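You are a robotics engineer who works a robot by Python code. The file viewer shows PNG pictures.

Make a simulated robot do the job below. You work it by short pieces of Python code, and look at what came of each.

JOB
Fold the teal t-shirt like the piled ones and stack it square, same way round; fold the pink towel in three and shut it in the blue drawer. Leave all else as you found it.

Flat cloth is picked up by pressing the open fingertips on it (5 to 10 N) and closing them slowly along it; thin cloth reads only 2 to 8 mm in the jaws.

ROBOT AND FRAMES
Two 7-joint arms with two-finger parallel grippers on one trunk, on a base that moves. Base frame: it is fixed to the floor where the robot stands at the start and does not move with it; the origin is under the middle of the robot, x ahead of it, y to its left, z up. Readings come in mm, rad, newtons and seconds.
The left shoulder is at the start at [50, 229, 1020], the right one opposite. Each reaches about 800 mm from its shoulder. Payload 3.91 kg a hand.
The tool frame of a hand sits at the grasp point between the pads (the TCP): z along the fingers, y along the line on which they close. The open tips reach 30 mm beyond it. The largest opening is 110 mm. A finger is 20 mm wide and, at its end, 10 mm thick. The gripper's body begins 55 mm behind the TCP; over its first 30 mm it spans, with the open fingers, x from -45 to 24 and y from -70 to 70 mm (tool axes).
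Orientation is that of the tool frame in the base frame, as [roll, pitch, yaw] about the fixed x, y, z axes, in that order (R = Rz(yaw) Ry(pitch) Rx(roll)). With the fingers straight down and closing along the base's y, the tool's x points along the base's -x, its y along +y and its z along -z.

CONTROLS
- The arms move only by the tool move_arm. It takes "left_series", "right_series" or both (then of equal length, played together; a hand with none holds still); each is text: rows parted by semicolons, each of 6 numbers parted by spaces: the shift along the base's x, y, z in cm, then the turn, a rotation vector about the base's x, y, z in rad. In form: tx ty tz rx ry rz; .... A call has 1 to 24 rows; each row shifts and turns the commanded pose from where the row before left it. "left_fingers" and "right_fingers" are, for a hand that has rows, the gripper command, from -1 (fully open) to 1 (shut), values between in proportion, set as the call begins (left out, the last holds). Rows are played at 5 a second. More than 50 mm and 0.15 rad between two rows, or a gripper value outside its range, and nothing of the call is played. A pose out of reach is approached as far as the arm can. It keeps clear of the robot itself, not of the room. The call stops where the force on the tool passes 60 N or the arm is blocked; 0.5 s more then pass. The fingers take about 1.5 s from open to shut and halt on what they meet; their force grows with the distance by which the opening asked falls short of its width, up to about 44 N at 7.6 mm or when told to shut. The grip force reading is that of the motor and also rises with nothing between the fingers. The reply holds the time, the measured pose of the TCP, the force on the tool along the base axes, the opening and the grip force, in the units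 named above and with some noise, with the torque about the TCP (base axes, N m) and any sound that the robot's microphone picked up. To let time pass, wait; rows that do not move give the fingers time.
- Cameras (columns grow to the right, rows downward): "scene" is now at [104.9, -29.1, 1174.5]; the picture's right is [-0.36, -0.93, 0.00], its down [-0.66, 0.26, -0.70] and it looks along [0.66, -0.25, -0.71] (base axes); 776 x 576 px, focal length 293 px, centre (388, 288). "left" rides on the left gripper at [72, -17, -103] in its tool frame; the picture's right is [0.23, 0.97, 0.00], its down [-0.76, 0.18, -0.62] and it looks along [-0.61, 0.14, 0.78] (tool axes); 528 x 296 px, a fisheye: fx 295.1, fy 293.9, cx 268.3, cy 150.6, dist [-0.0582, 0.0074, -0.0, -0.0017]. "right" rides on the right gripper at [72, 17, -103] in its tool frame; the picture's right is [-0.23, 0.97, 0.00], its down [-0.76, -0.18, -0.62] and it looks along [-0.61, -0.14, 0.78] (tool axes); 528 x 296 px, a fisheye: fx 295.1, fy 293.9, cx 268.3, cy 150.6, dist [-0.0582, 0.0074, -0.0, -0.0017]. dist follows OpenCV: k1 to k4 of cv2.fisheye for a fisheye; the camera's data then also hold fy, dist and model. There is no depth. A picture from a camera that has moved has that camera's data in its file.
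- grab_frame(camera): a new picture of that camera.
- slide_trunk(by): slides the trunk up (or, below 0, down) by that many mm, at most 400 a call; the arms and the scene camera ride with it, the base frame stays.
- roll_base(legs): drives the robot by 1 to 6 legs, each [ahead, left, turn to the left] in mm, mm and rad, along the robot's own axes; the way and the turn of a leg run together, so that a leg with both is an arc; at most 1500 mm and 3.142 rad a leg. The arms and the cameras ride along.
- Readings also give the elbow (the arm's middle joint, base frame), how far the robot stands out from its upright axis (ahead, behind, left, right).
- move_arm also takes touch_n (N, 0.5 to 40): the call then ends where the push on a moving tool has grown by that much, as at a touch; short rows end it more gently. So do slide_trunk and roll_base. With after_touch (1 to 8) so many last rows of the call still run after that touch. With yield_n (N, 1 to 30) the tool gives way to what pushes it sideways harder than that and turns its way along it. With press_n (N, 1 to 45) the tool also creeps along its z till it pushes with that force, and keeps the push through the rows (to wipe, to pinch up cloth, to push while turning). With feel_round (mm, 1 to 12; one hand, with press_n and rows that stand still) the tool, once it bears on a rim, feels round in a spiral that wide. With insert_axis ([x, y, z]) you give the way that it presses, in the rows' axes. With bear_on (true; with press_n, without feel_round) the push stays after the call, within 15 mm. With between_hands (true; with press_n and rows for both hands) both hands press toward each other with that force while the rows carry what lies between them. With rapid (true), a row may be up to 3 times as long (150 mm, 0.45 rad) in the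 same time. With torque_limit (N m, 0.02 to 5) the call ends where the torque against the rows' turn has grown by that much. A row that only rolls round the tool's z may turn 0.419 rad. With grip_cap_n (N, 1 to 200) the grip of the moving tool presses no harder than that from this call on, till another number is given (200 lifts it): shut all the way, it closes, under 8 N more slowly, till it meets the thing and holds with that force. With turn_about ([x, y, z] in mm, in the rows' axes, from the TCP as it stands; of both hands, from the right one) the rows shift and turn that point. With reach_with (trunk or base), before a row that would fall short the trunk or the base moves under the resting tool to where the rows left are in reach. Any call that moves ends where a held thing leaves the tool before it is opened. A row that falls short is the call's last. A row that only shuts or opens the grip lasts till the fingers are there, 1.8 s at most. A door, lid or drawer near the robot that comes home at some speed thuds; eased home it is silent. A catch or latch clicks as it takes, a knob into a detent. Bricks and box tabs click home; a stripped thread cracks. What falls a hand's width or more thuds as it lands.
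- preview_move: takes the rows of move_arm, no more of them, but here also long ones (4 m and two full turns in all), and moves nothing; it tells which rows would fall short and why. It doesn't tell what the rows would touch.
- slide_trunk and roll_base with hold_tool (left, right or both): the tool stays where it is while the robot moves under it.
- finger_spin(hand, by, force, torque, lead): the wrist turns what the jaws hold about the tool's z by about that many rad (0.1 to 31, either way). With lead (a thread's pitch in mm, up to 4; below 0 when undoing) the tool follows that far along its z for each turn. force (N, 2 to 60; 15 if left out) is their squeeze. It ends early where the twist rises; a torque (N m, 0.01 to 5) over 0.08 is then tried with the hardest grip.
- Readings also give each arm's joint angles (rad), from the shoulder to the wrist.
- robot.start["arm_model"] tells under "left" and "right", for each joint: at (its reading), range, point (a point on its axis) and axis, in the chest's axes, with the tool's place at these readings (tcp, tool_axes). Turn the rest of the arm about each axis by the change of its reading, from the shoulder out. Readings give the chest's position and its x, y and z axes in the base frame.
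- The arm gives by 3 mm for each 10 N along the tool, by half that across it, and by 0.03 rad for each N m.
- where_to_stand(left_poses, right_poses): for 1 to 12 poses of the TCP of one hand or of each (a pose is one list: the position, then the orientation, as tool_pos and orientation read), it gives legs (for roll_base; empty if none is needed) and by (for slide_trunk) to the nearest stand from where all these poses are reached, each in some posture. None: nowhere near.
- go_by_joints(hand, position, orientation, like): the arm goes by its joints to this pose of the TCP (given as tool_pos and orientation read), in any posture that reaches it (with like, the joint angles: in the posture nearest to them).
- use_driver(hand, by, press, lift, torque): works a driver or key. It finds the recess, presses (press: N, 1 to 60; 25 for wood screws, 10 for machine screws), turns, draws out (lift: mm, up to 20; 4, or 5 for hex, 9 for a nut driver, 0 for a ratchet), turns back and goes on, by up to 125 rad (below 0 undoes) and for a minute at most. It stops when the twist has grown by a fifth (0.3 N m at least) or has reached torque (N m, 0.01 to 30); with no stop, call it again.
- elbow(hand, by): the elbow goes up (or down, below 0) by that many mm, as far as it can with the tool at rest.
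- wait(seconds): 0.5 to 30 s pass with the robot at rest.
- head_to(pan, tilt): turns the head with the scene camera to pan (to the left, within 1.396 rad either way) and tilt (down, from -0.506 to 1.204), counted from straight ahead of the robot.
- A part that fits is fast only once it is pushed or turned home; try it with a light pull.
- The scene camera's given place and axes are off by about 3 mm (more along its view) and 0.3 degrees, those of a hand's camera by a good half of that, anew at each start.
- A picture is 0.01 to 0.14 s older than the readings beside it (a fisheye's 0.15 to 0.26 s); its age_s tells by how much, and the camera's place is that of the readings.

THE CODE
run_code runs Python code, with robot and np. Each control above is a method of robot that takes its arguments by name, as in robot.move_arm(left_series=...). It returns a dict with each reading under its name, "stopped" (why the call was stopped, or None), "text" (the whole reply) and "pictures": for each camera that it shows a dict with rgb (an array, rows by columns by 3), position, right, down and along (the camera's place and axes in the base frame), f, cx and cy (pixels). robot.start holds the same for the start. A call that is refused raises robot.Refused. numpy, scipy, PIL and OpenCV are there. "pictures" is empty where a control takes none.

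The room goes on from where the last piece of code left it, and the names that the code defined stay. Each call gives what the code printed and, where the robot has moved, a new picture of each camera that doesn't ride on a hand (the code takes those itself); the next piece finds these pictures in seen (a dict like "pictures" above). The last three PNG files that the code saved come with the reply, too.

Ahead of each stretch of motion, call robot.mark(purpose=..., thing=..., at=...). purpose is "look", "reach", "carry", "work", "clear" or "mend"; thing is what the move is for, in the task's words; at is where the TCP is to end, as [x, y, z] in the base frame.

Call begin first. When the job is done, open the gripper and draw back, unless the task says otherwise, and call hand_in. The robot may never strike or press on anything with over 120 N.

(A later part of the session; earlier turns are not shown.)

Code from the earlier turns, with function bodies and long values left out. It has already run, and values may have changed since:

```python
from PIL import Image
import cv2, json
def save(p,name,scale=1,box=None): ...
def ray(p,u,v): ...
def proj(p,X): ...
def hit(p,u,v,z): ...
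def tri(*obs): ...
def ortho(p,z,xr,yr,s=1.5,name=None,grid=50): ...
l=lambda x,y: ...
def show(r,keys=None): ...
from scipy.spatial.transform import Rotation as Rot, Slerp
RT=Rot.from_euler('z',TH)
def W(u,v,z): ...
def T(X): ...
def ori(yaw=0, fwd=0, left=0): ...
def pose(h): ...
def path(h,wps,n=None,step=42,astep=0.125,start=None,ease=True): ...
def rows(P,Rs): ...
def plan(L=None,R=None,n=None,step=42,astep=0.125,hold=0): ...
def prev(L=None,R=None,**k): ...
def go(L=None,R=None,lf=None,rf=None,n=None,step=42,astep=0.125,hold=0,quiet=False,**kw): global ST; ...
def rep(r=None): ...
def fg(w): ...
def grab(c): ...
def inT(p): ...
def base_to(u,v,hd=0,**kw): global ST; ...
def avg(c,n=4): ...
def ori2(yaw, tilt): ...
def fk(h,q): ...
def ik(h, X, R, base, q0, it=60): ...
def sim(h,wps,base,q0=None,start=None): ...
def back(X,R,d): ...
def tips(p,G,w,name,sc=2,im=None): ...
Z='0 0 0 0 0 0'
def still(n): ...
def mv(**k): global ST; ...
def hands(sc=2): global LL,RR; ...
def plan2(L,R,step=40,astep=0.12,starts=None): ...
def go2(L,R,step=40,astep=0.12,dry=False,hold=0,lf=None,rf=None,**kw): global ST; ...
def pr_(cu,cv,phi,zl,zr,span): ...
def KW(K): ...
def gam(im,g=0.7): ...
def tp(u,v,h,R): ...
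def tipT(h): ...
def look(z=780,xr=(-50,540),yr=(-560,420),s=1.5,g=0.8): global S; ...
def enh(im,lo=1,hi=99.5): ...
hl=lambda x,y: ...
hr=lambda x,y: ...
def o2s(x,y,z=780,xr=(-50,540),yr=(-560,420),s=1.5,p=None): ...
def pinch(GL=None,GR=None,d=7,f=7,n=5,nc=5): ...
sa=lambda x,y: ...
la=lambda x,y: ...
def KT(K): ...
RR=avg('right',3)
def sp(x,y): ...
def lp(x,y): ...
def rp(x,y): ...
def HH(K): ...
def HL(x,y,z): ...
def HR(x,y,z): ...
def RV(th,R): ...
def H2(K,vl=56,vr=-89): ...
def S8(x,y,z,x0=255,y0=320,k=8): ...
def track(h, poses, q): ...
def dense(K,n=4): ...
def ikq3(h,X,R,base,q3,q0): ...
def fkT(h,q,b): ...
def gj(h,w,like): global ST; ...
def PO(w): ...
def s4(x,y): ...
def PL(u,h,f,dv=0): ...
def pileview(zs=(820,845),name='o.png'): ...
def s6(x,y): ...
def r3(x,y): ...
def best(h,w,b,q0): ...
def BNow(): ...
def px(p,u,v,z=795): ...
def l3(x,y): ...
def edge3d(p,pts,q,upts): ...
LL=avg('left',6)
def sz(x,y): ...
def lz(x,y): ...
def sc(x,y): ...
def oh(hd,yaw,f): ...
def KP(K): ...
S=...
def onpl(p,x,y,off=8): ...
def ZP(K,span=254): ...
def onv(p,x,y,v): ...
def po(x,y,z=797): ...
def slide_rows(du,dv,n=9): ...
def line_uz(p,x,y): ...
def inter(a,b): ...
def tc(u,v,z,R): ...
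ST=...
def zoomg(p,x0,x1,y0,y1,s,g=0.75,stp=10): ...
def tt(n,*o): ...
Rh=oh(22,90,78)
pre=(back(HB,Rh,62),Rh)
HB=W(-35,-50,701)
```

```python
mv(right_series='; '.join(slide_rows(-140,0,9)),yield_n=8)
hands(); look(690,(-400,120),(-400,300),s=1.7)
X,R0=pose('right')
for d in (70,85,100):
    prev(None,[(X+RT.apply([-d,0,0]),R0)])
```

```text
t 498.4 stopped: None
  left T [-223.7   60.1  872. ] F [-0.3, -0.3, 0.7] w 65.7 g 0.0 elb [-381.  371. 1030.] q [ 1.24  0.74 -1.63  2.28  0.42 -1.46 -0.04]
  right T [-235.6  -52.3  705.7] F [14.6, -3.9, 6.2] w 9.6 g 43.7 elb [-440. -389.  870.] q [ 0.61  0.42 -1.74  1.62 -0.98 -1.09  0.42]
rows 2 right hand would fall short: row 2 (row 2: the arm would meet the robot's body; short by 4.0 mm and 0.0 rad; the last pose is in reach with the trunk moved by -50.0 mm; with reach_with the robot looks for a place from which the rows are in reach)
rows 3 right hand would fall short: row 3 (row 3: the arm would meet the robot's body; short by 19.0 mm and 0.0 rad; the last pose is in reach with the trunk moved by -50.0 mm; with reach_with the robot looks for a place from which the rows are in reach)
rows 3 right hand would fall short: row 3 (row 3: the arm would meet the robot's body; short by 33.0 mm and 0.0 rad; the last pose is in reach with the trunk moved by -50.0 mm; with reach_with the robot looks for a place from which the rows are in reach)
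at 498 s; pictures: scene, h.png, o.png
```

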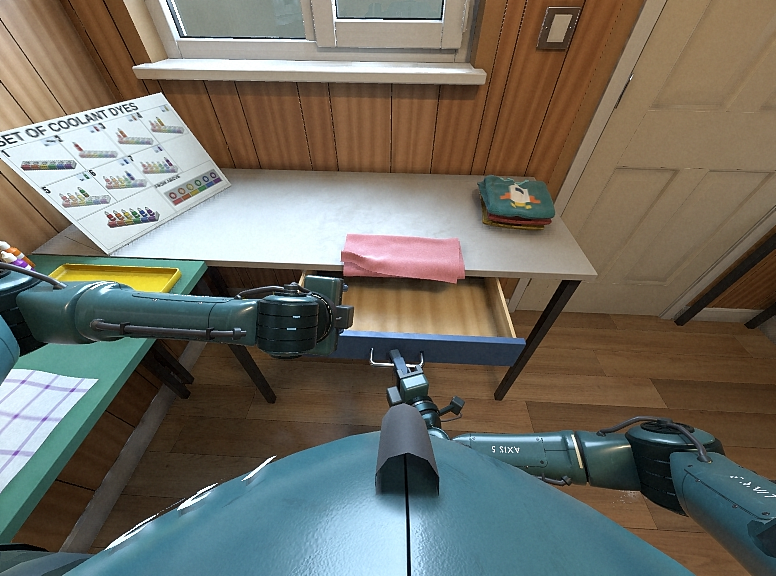

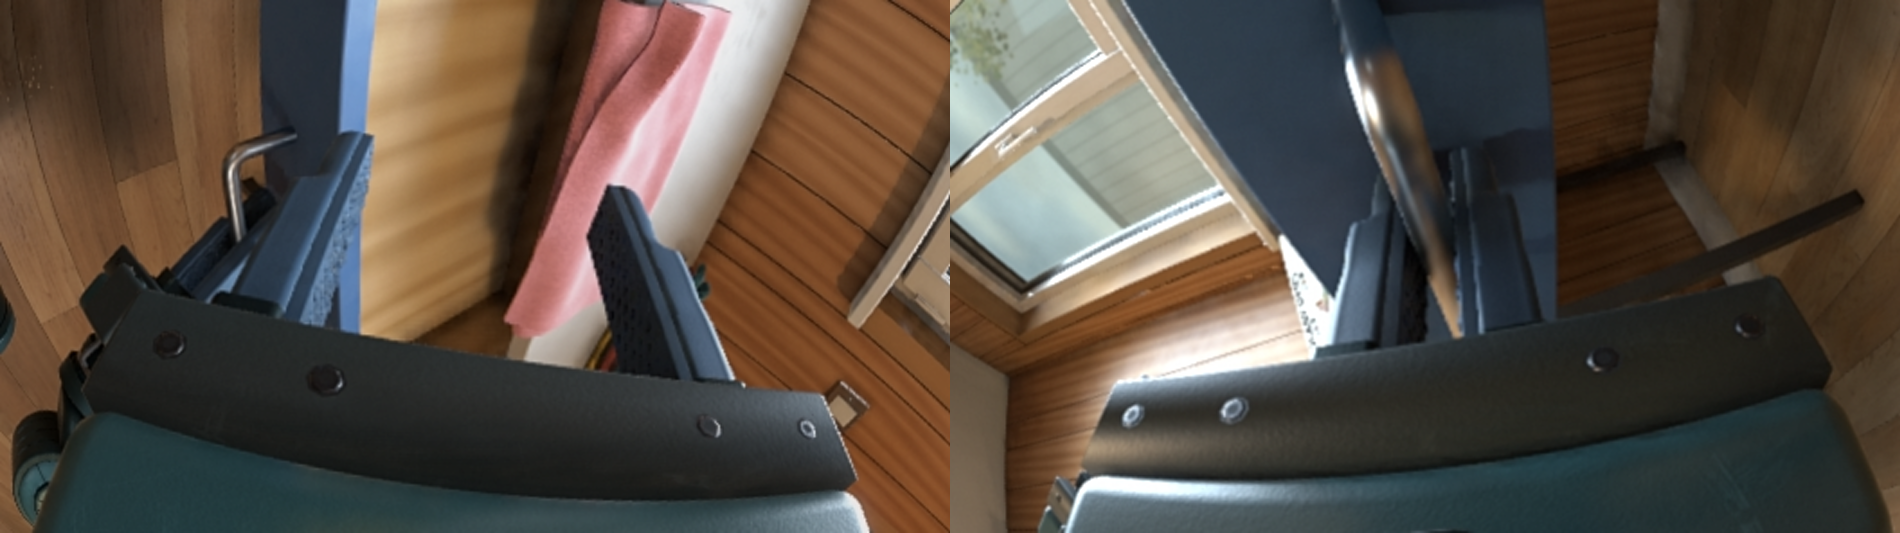

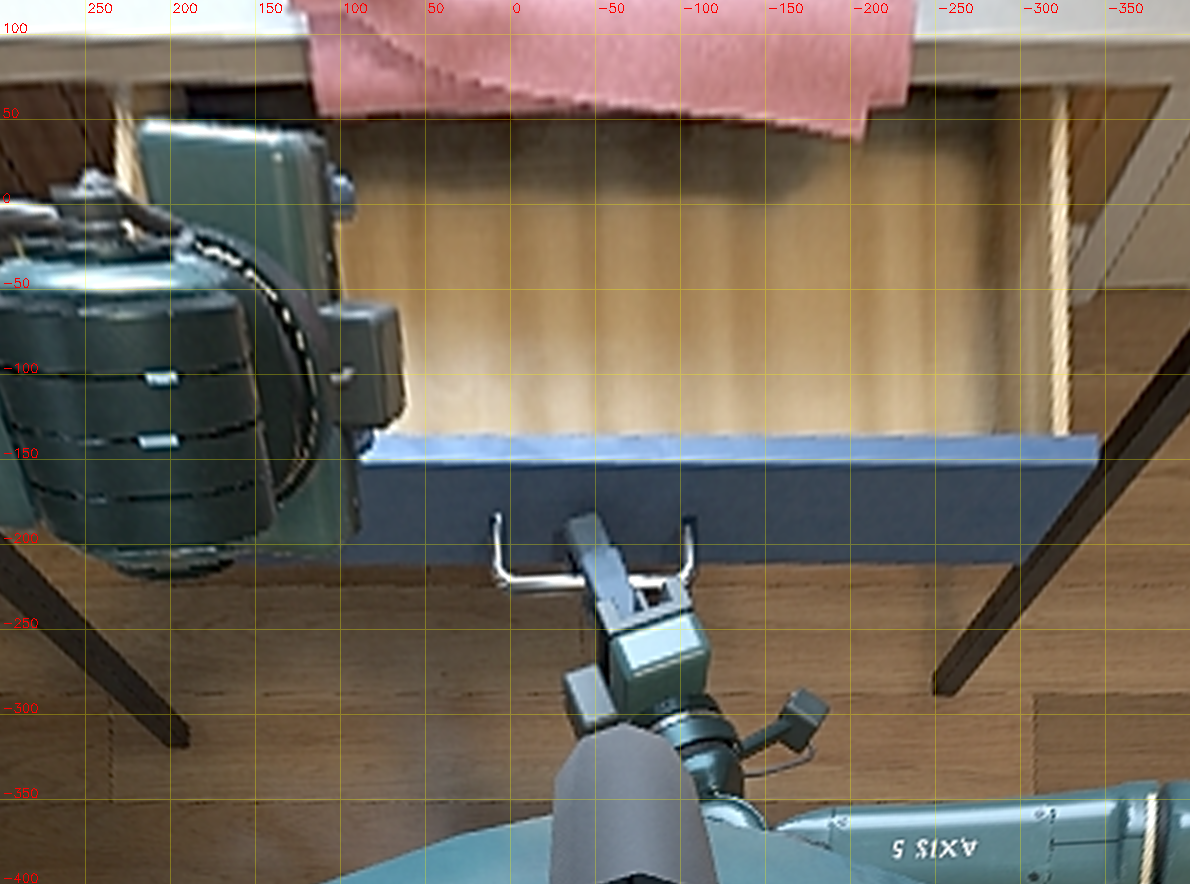

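```python
X,R0=pose('right')
def pit(a): return Rot.from_rotvec(RT.apply([0,np.radians(a),0]))
for d,a in ((90,15),(90,22),(90,30),(75,22)):
    R1=pit(a)*R0; X1=X+RT.apply([-d,0,0])
    print(d,a,'tool z',RT.inv().apply(R1.apply([0,0,1])).round(2),end=' ')
    prev(None,[(X1,R1)])
    prev(None,[(X1,R1),(back(X1,R1,45),R1)])
    prev(None,[(X1,R1),(back(X1,R1,42),R1),(back(X1,R1,42)+[0,0,110],R1)])
Image.fromarray(zoomg(S,290,550,250,400,6)).save('z2.png')
```

```text
90 15 tool z [ 0.84  0.36 -0.41] rows 3 every row is in reach
rows 4 right hand would fall short: row 4 (row 4: the arm would meet the robot's body; short by 13.0 mm and 0.0 rad; no clear posture reaches the last pose from here; it does with the base -71.0 mm ahead and 71.0 to the left; it does with the tool turned by [-0.07, 0.244, 0.035] rad about the base axes; with reach_with the robot looks for a place from which the rows are in reach)
rows 6 right hand would fall short: row 4, 5, 6 (row 4: the arm would meet the robot's body; short by 27.0 mm and 0.0 rad; no clear posture reaches the last pose from here; it does with the base -71.0 mm ahead and 71.0 to the left; it does with the tool turned by [0.035, 0.175, 0.192] rad about the base axes; with reach_with the robot looks for a place from which the rows are in reach)
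90 22 tool z [ 0.78  0.36 -0.51] rows 4 every row is in reach
rows 5 every row is in reach
rows 7 right hand would fall short: row 7 (row 7: the arm would meet the robot's body; short by 17.0 mm and 0.0 rad; the last pose is in reach with the trunk moved by 50.0 mm; with reach_with the robot looks for a place from which the rows are in reach)
90 30 tool z [ 0.7   0.36 -0.61] rows 5 every row is in reach
rows 6 every row is in reach
rows 8 every row is in reach
75 22 tool z [ 0.78  0.36 -0.51] rows 4 every row is in reach
rows 5 every row is in reach
rows 7 every row is in reach
at 498 s; pictures: scene, z2.png
```

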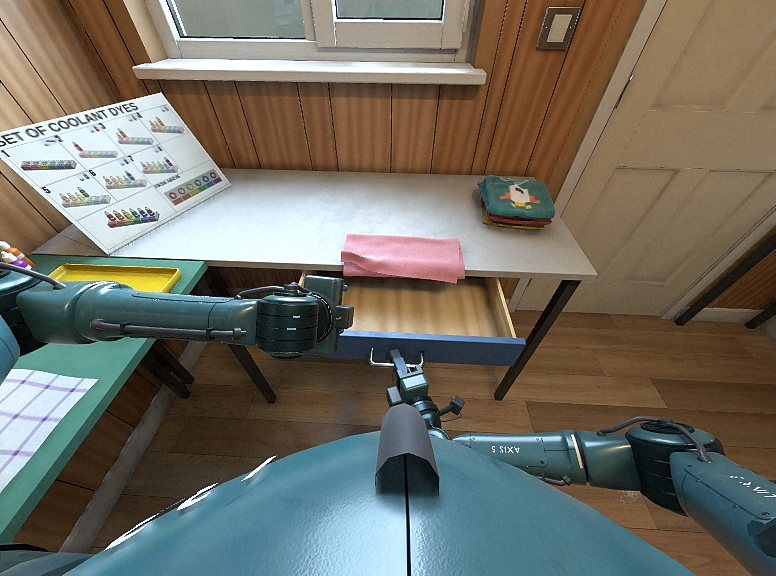

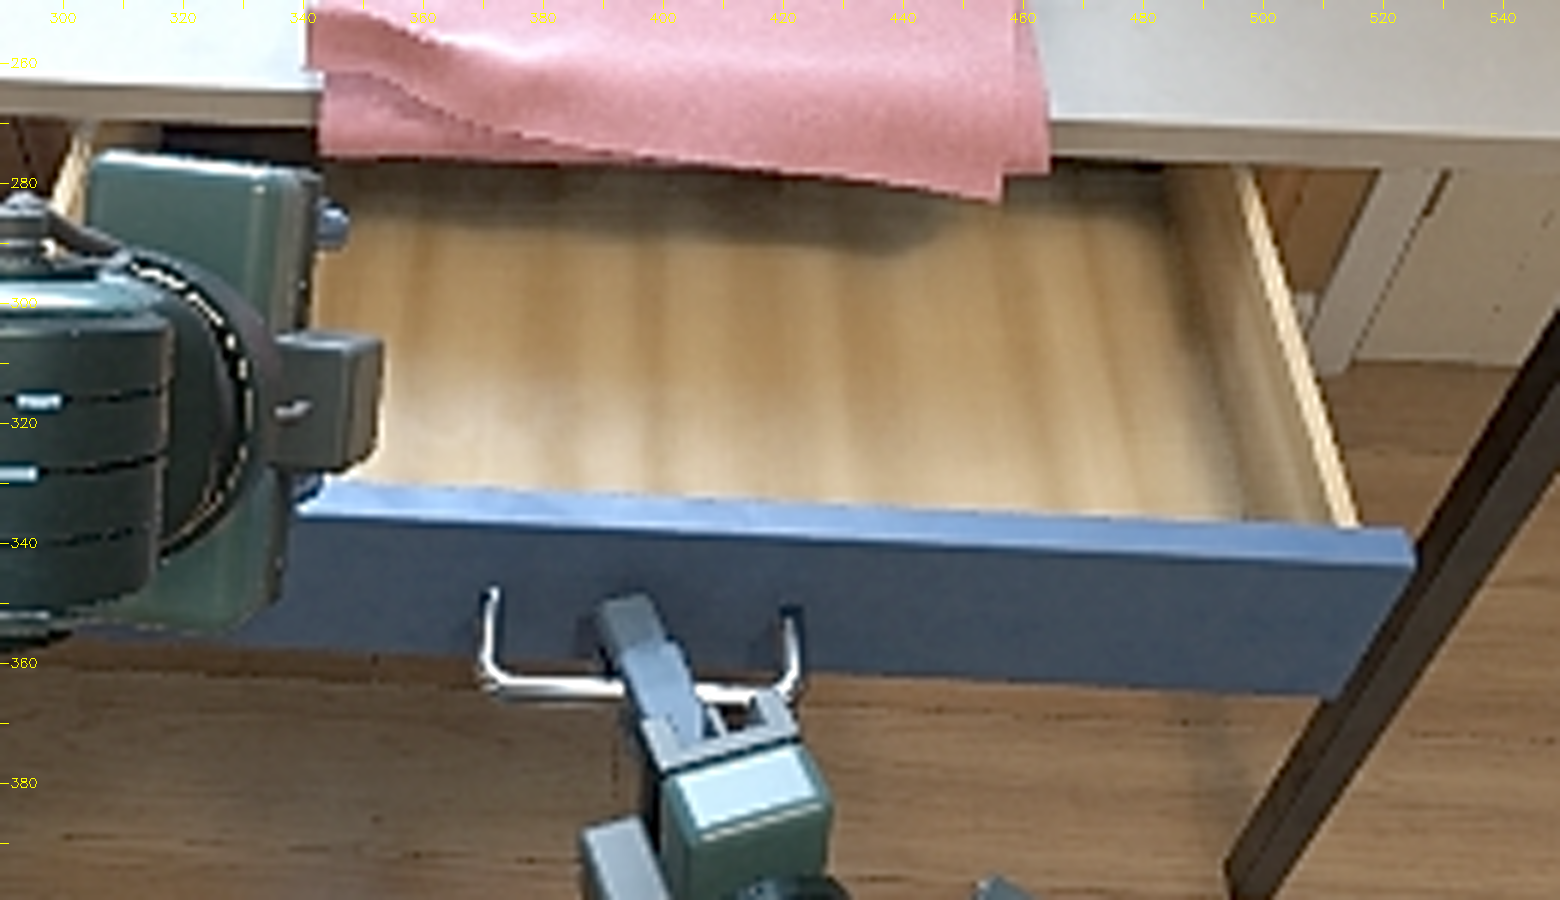

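```python
X,R0=pose('right'); R1=pit(26)*R0; X1=X+RT.apply([-88,0,0])+[0,0,-1.5]
go(None,[(X1,R1)],step=12,touch_n=16)
hands(); look(755,(-400,120),(-400,300),s=1.7)
```

```text
t 501.7 stopped: stopped in row 7 (right hand): the force on the tool changed by as much as was asked; the commanded pose now lies on the row's line, as far along as the tool got
  left T [-224.1   60.5  872.2] F [-0.4, -0.2, 0.8] w 65.7 g 0.0 elb [-382.  372. 1030.] q [ 1.24  0.74 -1.63  2.28  0.42 -1.46 -0.04]
  right T [-288.7  -52.6  705.8] F [4.3, 2.2, -1.2] w 9.6 g 43.7 elb [-450. -409.  873.] q [ 0.59  0.49 -1.72  1.87 -0.64 -1.12  0.23]
at 502 s; pictures: scene, h.png, o.png
```

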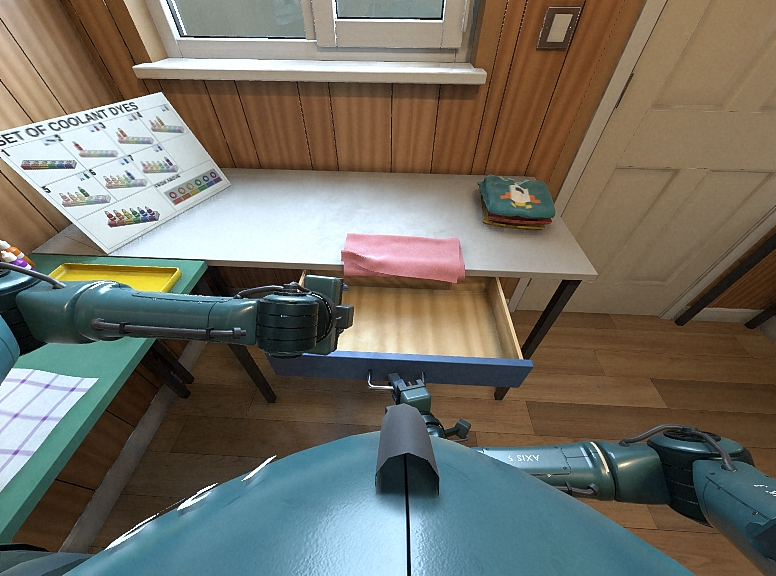

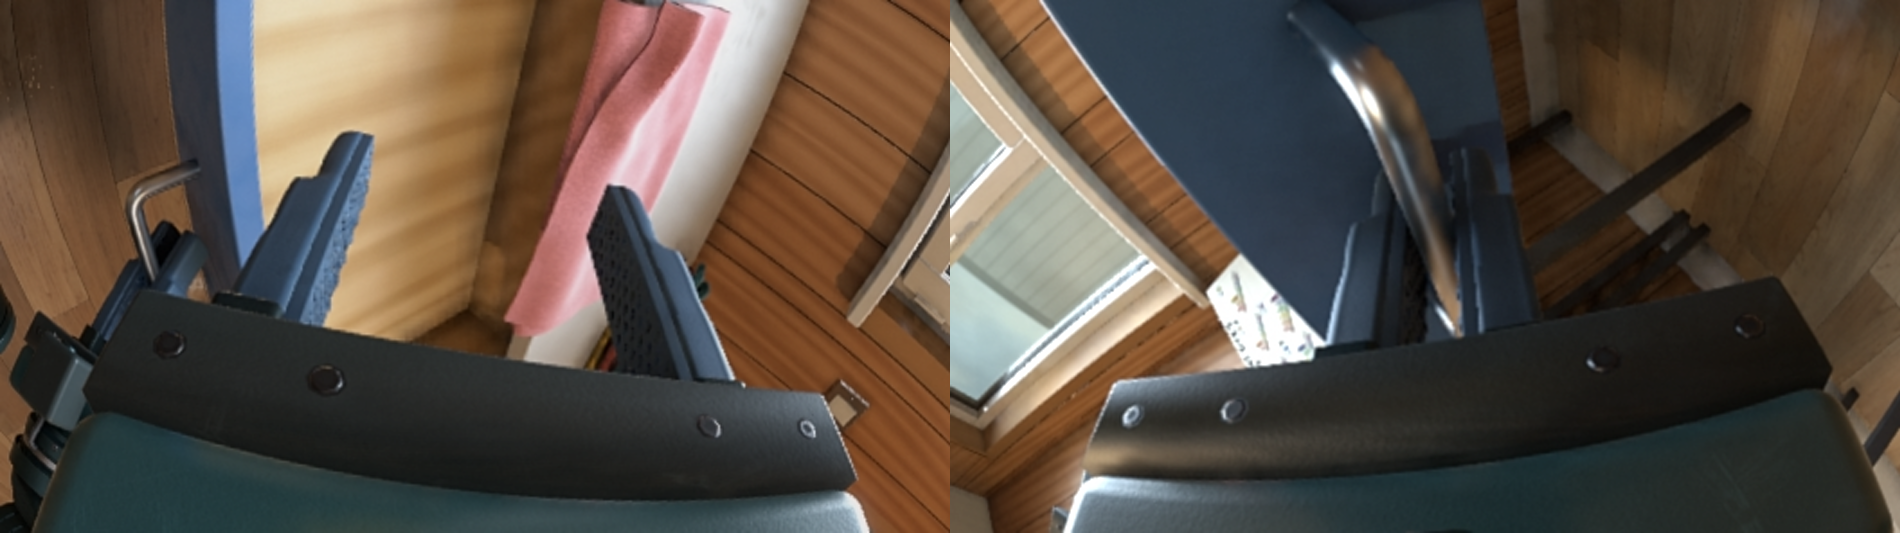

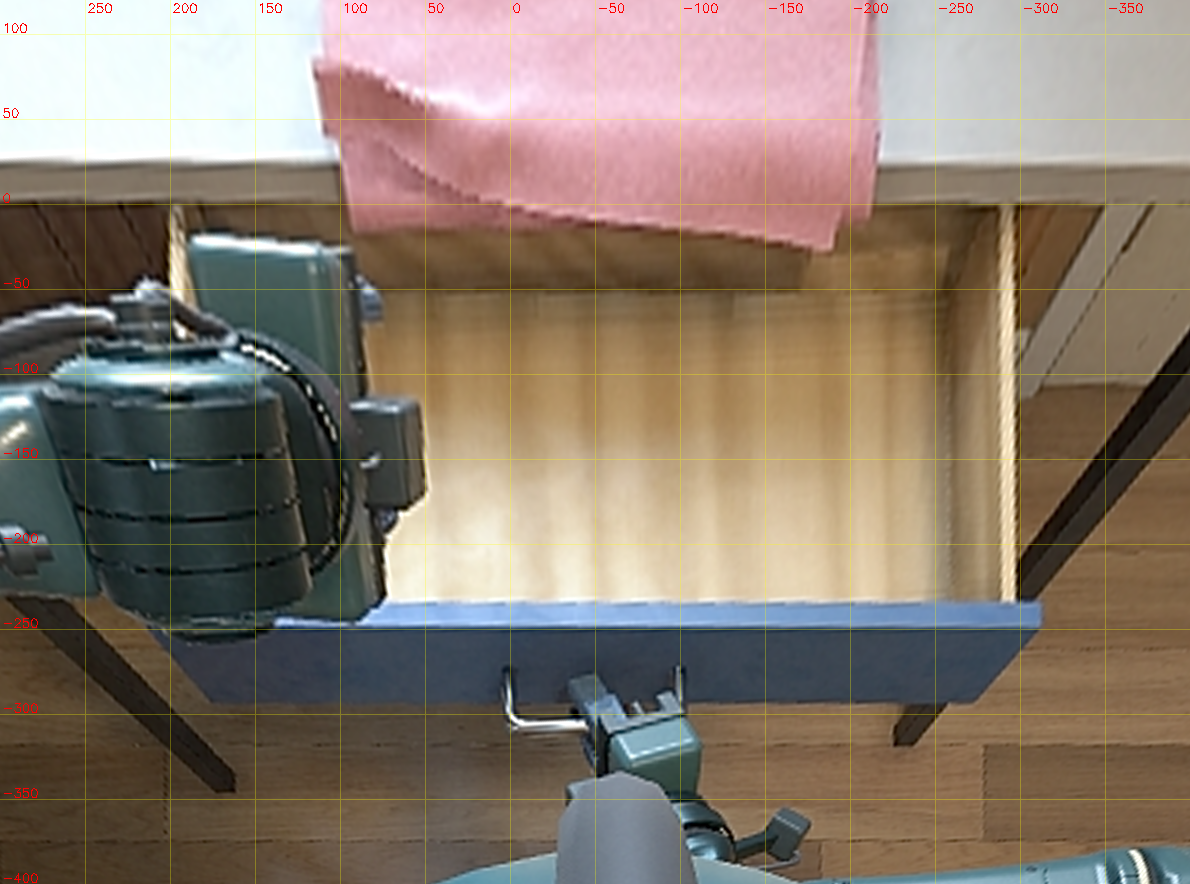

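```python
a=zoomg(LL,100,330,0,210,4,0.9); b=zoomg(S,440,560,260,400,6,0.9)
Image.fromarray(np.hstack([a,b])).save('z.png')
```

```text
at 502 s; pictures: z.png
```

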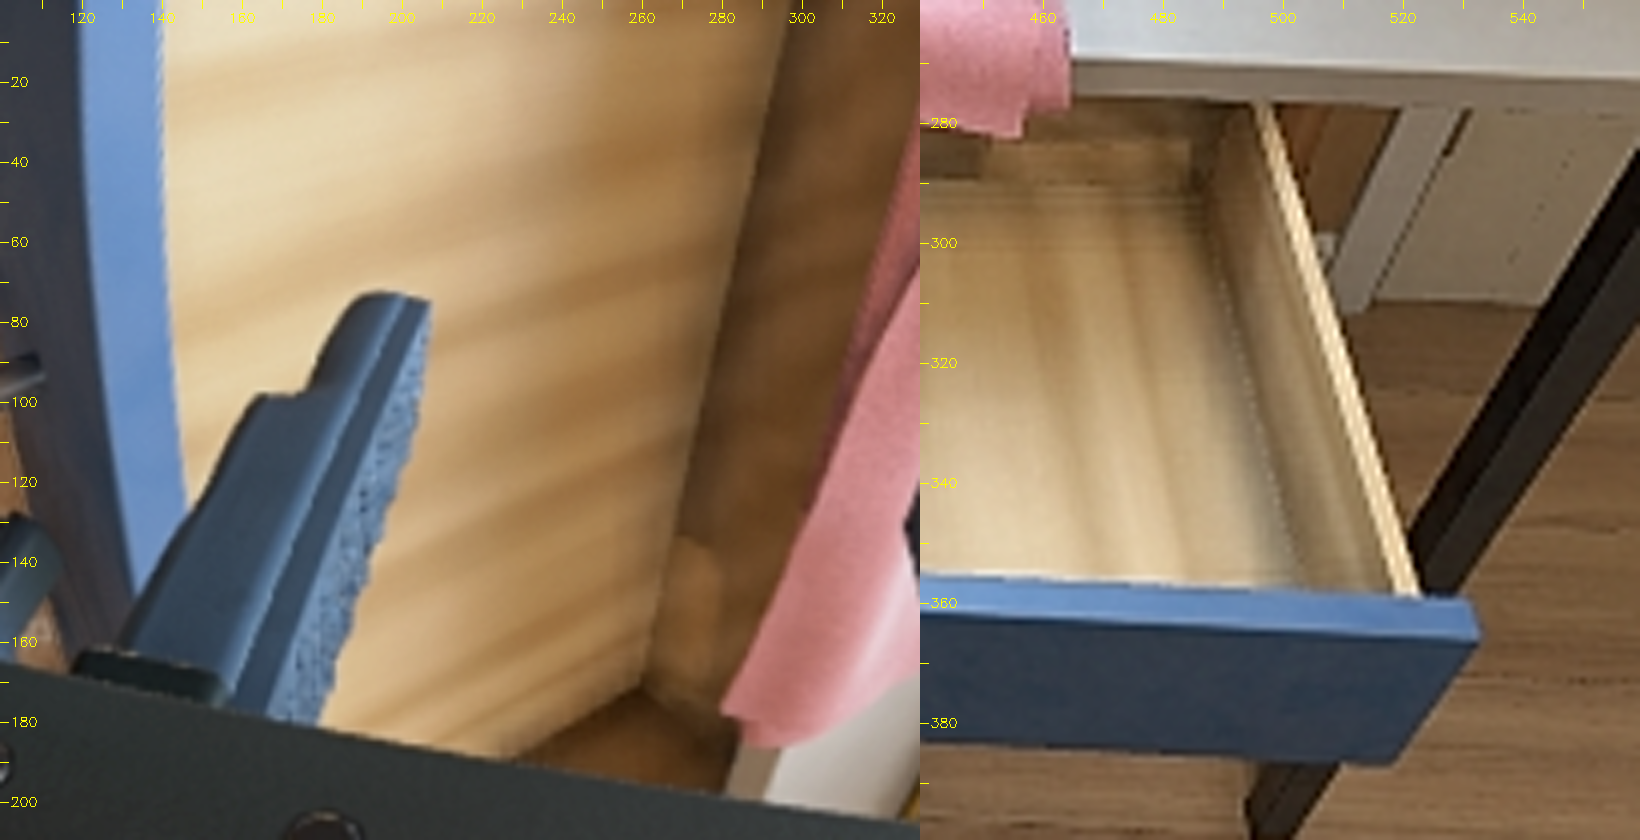

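```python
tt('back right floor',(LL,260,171),(S,485,290))
print('floor/back edge',inter(line_uz(S,400,287.3),line_uz(LL,278,82)),inter(line_uz(S,460,289.5),line_uz(LL,278,82)))
print('front inner top',inter(line_uz(S,450,355.8),line_uz(LL,141.5,60)))
print('front outer top',inter(line_uz(S,450,361.8),line_uz(LL,121,60)))
for z in (660,665,670,675): print(z,T(hit(S,485,290,z)).round(),T(hit(S,502,356,z)).round(),T(hit(LL,260,171,z)).round(),T(hit(LL,297,2,z)).round())
for z in (745,750,755): print(z,T(hit(S,494.5,277,z)).round(),T(hit(S,518.5,358,z)).round())
print(robot.start['arm_model']['right']['tcp'])
```

```text
back right floor [  27.  -287.1  676.1] [1.2, 1.2]
floor/back edge (array([ 47. , -51.3, 654.7]), array([ 47. , -96.7, 654.7])) (array([  50. , -225. ,  652.3]), array([ 50. , -98.7, 652.3]))
front inner top (array([-229.2, -156.5,  746. ]), array([-229.2,   46.7,  746. ]))
front outer top (array([-248.4, -153.3,  755.6]), array([-248.4,   56.1,  755.6]))
660 [  44. -294.  660.] [-170. -296.  660.] [  46. -313.  660.] [ 43.  51. 660.]
665 [  39. -292.  665.] [-173. -294.  665.] [  39. -304.  665.] [ 36.  52. 665.]
670 [  35. -290.  670.] [-176. -292.  670.] [  33. -296.  670.] [ 30.  54. 670.]
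675 [  30. -288.  675.] [-179. -290.  675.] [  27. -288.  675.] [ 24.  56. 675.]
745 [   9. -292.  745.] [-226. -293.  745.]
750 [   4. -289.  750.] [-229. -291.  750.]
755 [  -2. -287.  755.] [-232. -289.  755.]
[336.0, -339.9, -188.3]
at 502 s; pictures: none, as the robot has not moved
```

```python
X,R0=pose('right')
RL=oh(-8,-90,76); RRo=oh(8,90,76)
CL=tp(-8,2,1,RL); CR=tp(-8,-152,1,RRo)
preL=(back(*CL,58),RL); preR=(back(*CR,58),RRo)
b1=(back(X,R0,44),R0)
wr=[b1,tc(-318,-95,790,oh(20,90,55)),tc(-270,-130,842,oh(14,90,60)),tc(-160,-160,838,oh(9,90,70)),preR]
XL,RL0=pose('left')
wl=[(XL,RL0),(XL,RL0),tc(-215,50,866,oh(-6,-90,52)),tc(-155,24,840,oh(-8,-90,68)),preL]
print(T(preL[0]),T(preR[0]))
go2(wl,wr,dry=True)
```

```text
[-91.59420012  13.74839866 801.04720492] [ -91.59420012 -163.74839866  801.04720492]
rows 10 span 177.0 221.0
every row is in reach
at 502 s; pictures: scene
```

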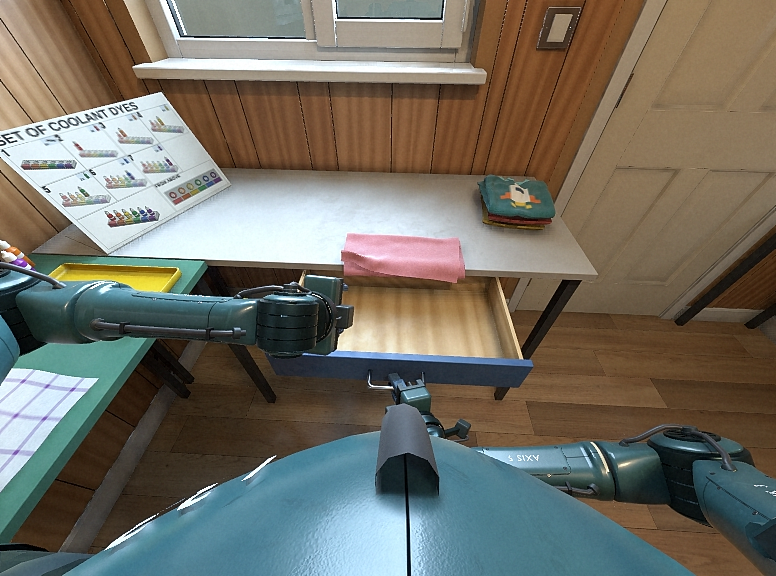

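```python
robot.mark(purpose='clear',thing='blue drawer handle',at=list(back(X,R0,50)))
d=R0.apply([0,0,-1.0]); rw=lambda k:'%.3f %.3f %.3f 0 0 0'%tuple(d*k)
mv(right_series='; '.join([Z,Z,rw(1.2),rw(1.9),rw(1.9)]),right_fingers=fg(24))
robot.mark(purpose='reach',thing='pink towel: overhanging edge',at=list(CR[0]))
wr=[tc(-320,-95,790,oh(20,90,55)),tc(-270,-130,842,oh(14,90,60)),tc(-160,-160,838,oh(9,90,70)),preR]
wl=[(XL,RL0),tc(-215,50,866,oh(-6,-90,52)),tc(-155,24,840,oh(-8,-90,68)),preL]
go2(wl,wr,step=34,lf=fg(64),rf=fg(64))
hands(); look(780,(-300,200),(-400,300),s=1.7)
```

```text
t 503.4 stopped: None
  left T [-223.9   60.4  872.2] F [-0.4, -0.1, 0.8] w 65.7 g 0.1 elb [-381.  371. 1030.] q [ 1.24  0.74 -1.63  2.28  0.42 -1.46 -0.04]
  right T [-330.9  -70.7  728.3] F [2.2, 2.4, -0.3] w 23.8 g 0.1 elb [-466. -431.  877.] q [ 0.56  0.57 -1.76  2.04 -0.7  -1.23  0.2 ]
rows 10 span 177.0 222.0
t 505.9 stopped: None
  left T [-91.4  13.3 801.1] F [-0.6, 0.0, 1.0] w 65.7 g 0.0 elb [-366.  300.  963.] q [ 1.04  0.47 -1.75  1.63 -0.43 -1.11  0.28]
  right T [ -91.3 -163.2  801. ] F [1.7, 2.6, -0.5] w 63.7 g 0.1 elb [-408. -445.  934.] q [ 0.83  0.62 -1.48  1.69 -0.52 -0.96  0.14]
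at 506 s; pictures: scene, h.png, o.png
```

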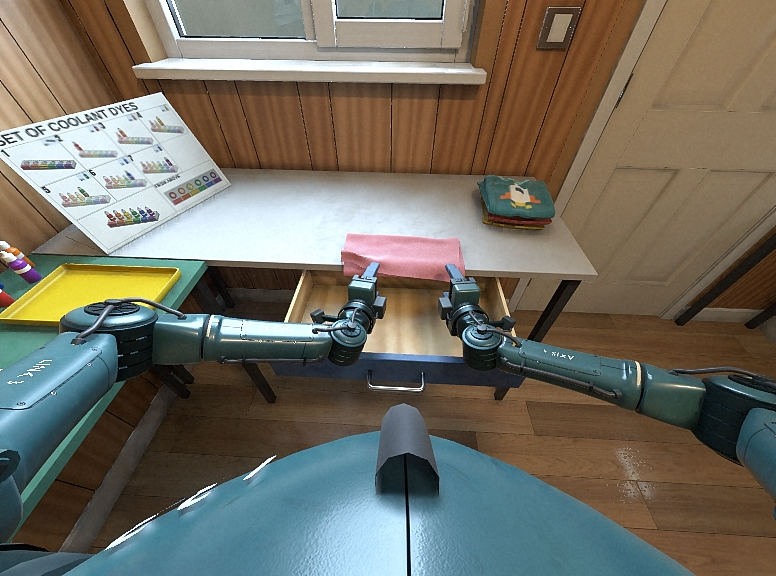

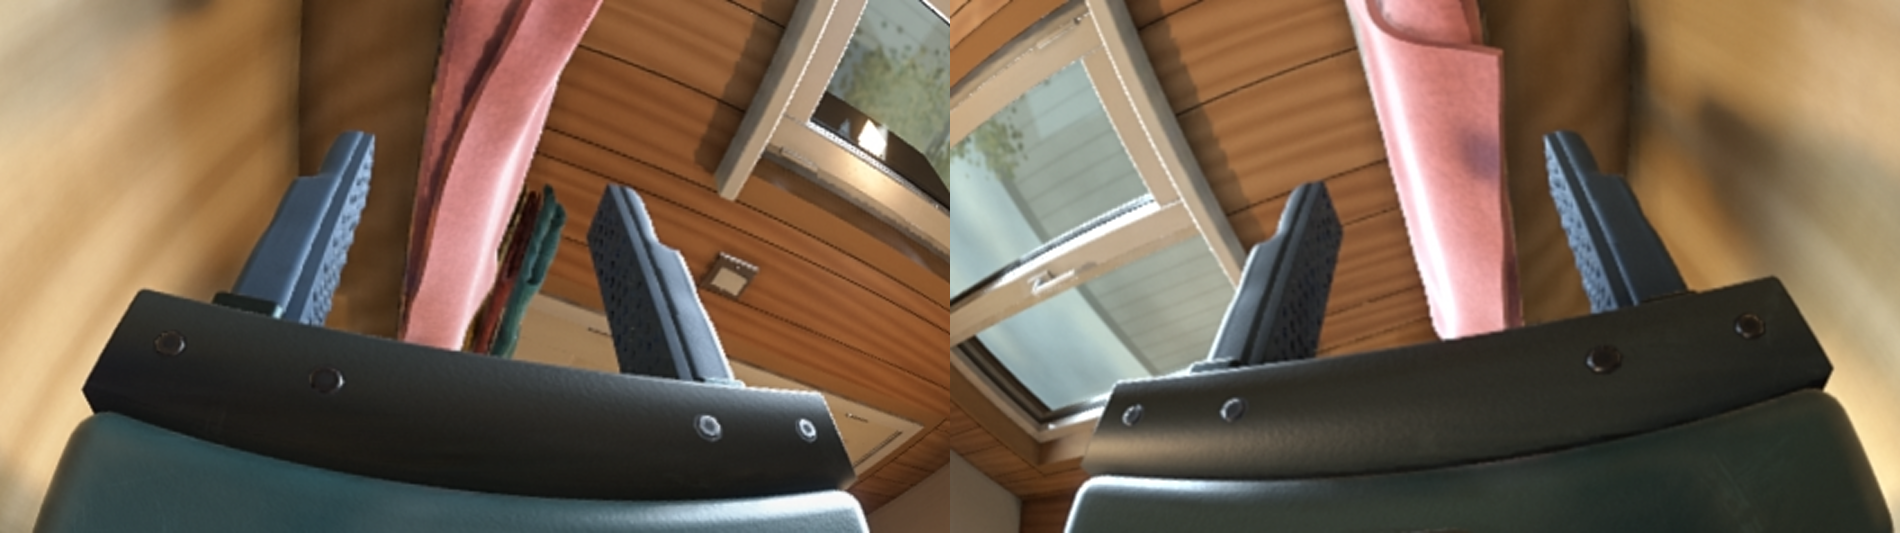

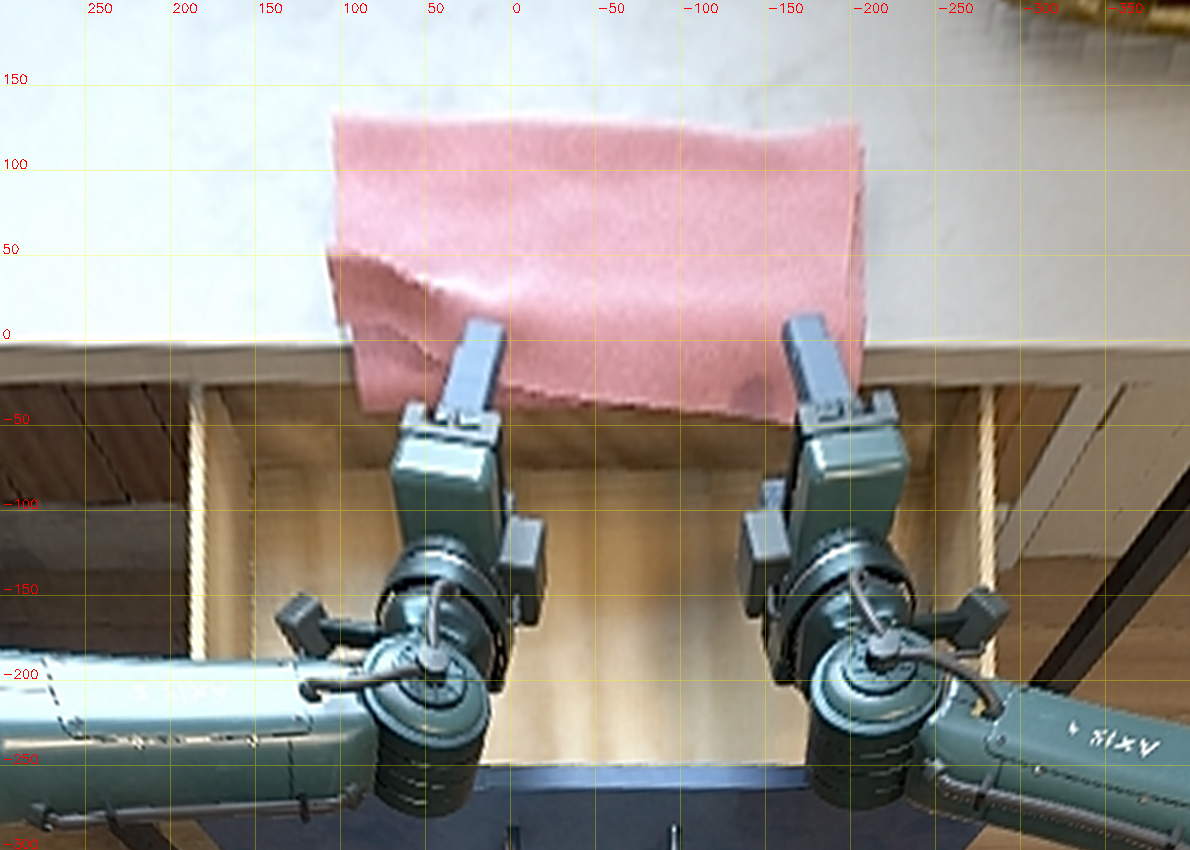

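```python
a=zoomg(LL,180,370,0,200,4); b=zoomg(RR,170,360,0,200,4)
def dots(im,p,x0,y0,s,P,c):
    for X in P:
        x,y=proj(p,X); cv2.circle(im,(int((x-x0+.5)*s),int((y-y0+.5)*s)),3,c,-1)
for im,p,x0,vs in ((a,LL,180,range(-60,61,15)),(b,RR,170,range(-200,-79,15))):
    dots(im,p,x0,0,4,[W(-26,v,760) for v in vs],(255,255,0)); dots(im,p,x0,0,4,[W(-26,v,750) for v in vs],(0,255,255)); dots(im,p,x0,0,4,[W(0,v,805) for v in vs],(0,255,0))
Image.fromarray(np.hstack([a,b])).save('z.png')
print(T(LL['position']),T(RR['position']))
tt('right top corner',(RR,306.5,27),(S,456,283.2))
```

```text
[-184.8207098   99.3486549  810.1      ] [-183.87583646 -250.45344231  809.9       ]
right top corner [ -36.3 -185.5  760.2] [2.1, 2.1]
at 506 s; pictures: z.png
```

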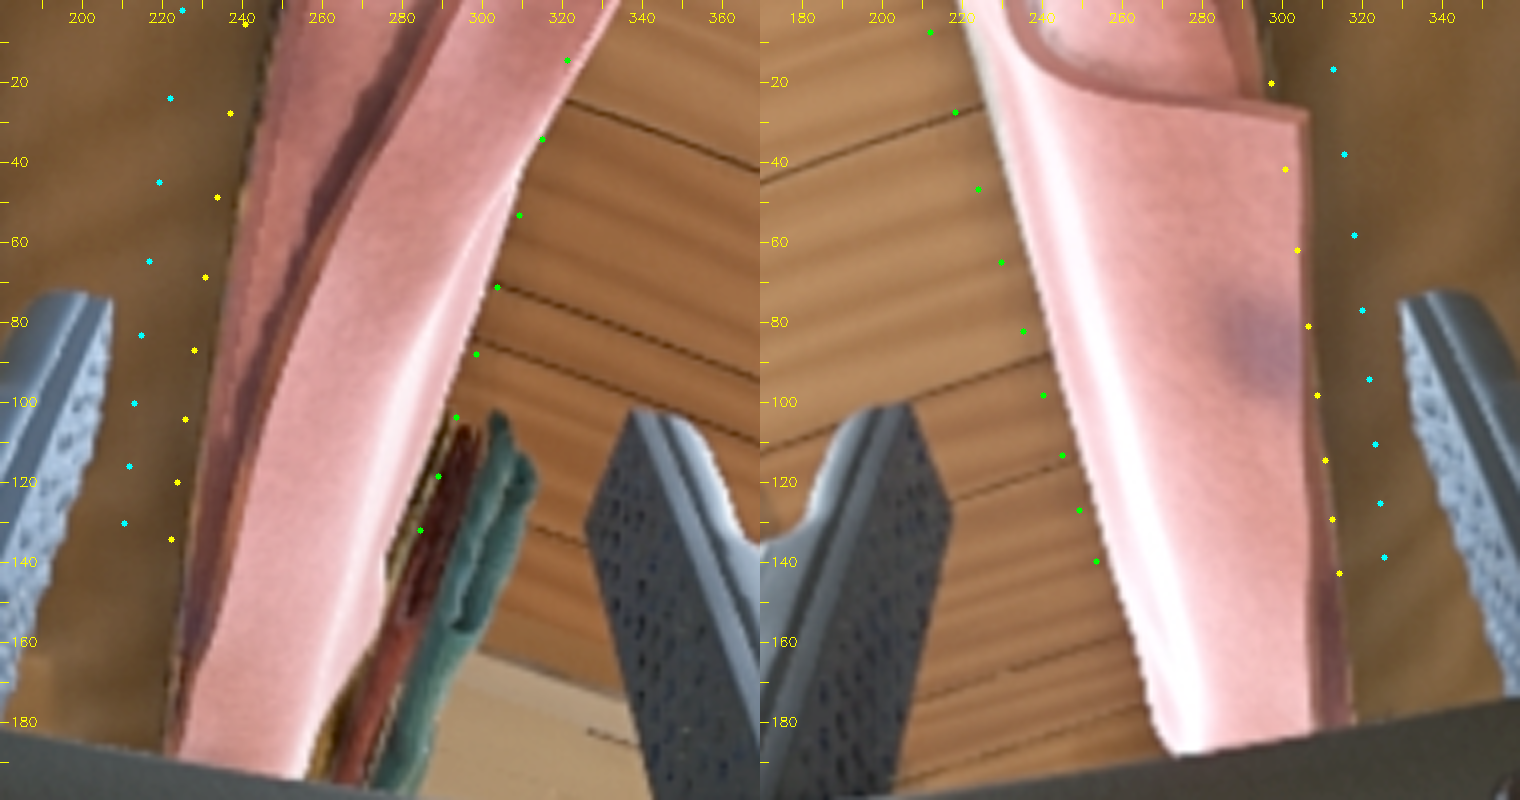

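```python
CL=tp(-7,0,1,RL); CR=tp(-7,-150,-3,RRo)
go2([(back(*CL,30)+[0,0,-2],RL),CL],[(back(*CR,30)+[0,0,-2],RRo),CR],step=22)
hands()
a=zoomg(LL,150,400,0,200,3); b=zoomg(RR,150,400,0,200,3); top=np.hstack([a,b])
go([tp(-7,0,4,RL)],[tp(-7,-150,3,RRo)],n=4,hold=2,lf=1,rf=1)
hands()
a=zoomg(LL,150,400,0,200,3); b=zoomg(RR,150,400,0,200,3)
Image.fromarray(np.vstack([top,np.hstack([a,b])])).save('z.png')
look(780,(-300,200),(-400,300),s=1.7)
```

```text
rows 3 span 158.0 176.0
t 506.9 stopped: None
  left T [-35.    4.7 787.2] F [-0.4, -0.3, 1.2] w 65.7 g 0.2 elb [-352.  268.  960.] q [ 1.06  0.36 -1.73  1.35 -0.43 -0.93  0.34]
  right T [ -34.8 -153.9  782.9] F [2.0, 3.0, -0.5] w 63.7 g 0.1 elb [-384. -408.  931.] q [ 0.89  0.48 -1.48  1.41 -0.52 -0.83  0.21]
t 509.1 stopped: None
  left T [-35.    3.7 789.9] F [-0.2, -1.3, 2.3] w 8.9 g 43.6 elb [-352.  267.  960.] q [ 1.06  0.36 -1.72  1.36 -0.42 -0.94  0.32]
  right T [ -35.4 -153.8  789.5] F [2.3, 3.6, 0.0] w 10.9 g 44.4 elb [-384. -410.  934.] q [ 0.9   0.49 -1.48  1.43 -0.5  -0.84  0.18]
at 509 s; pictures: scene, h.png, z.png, o.png
```

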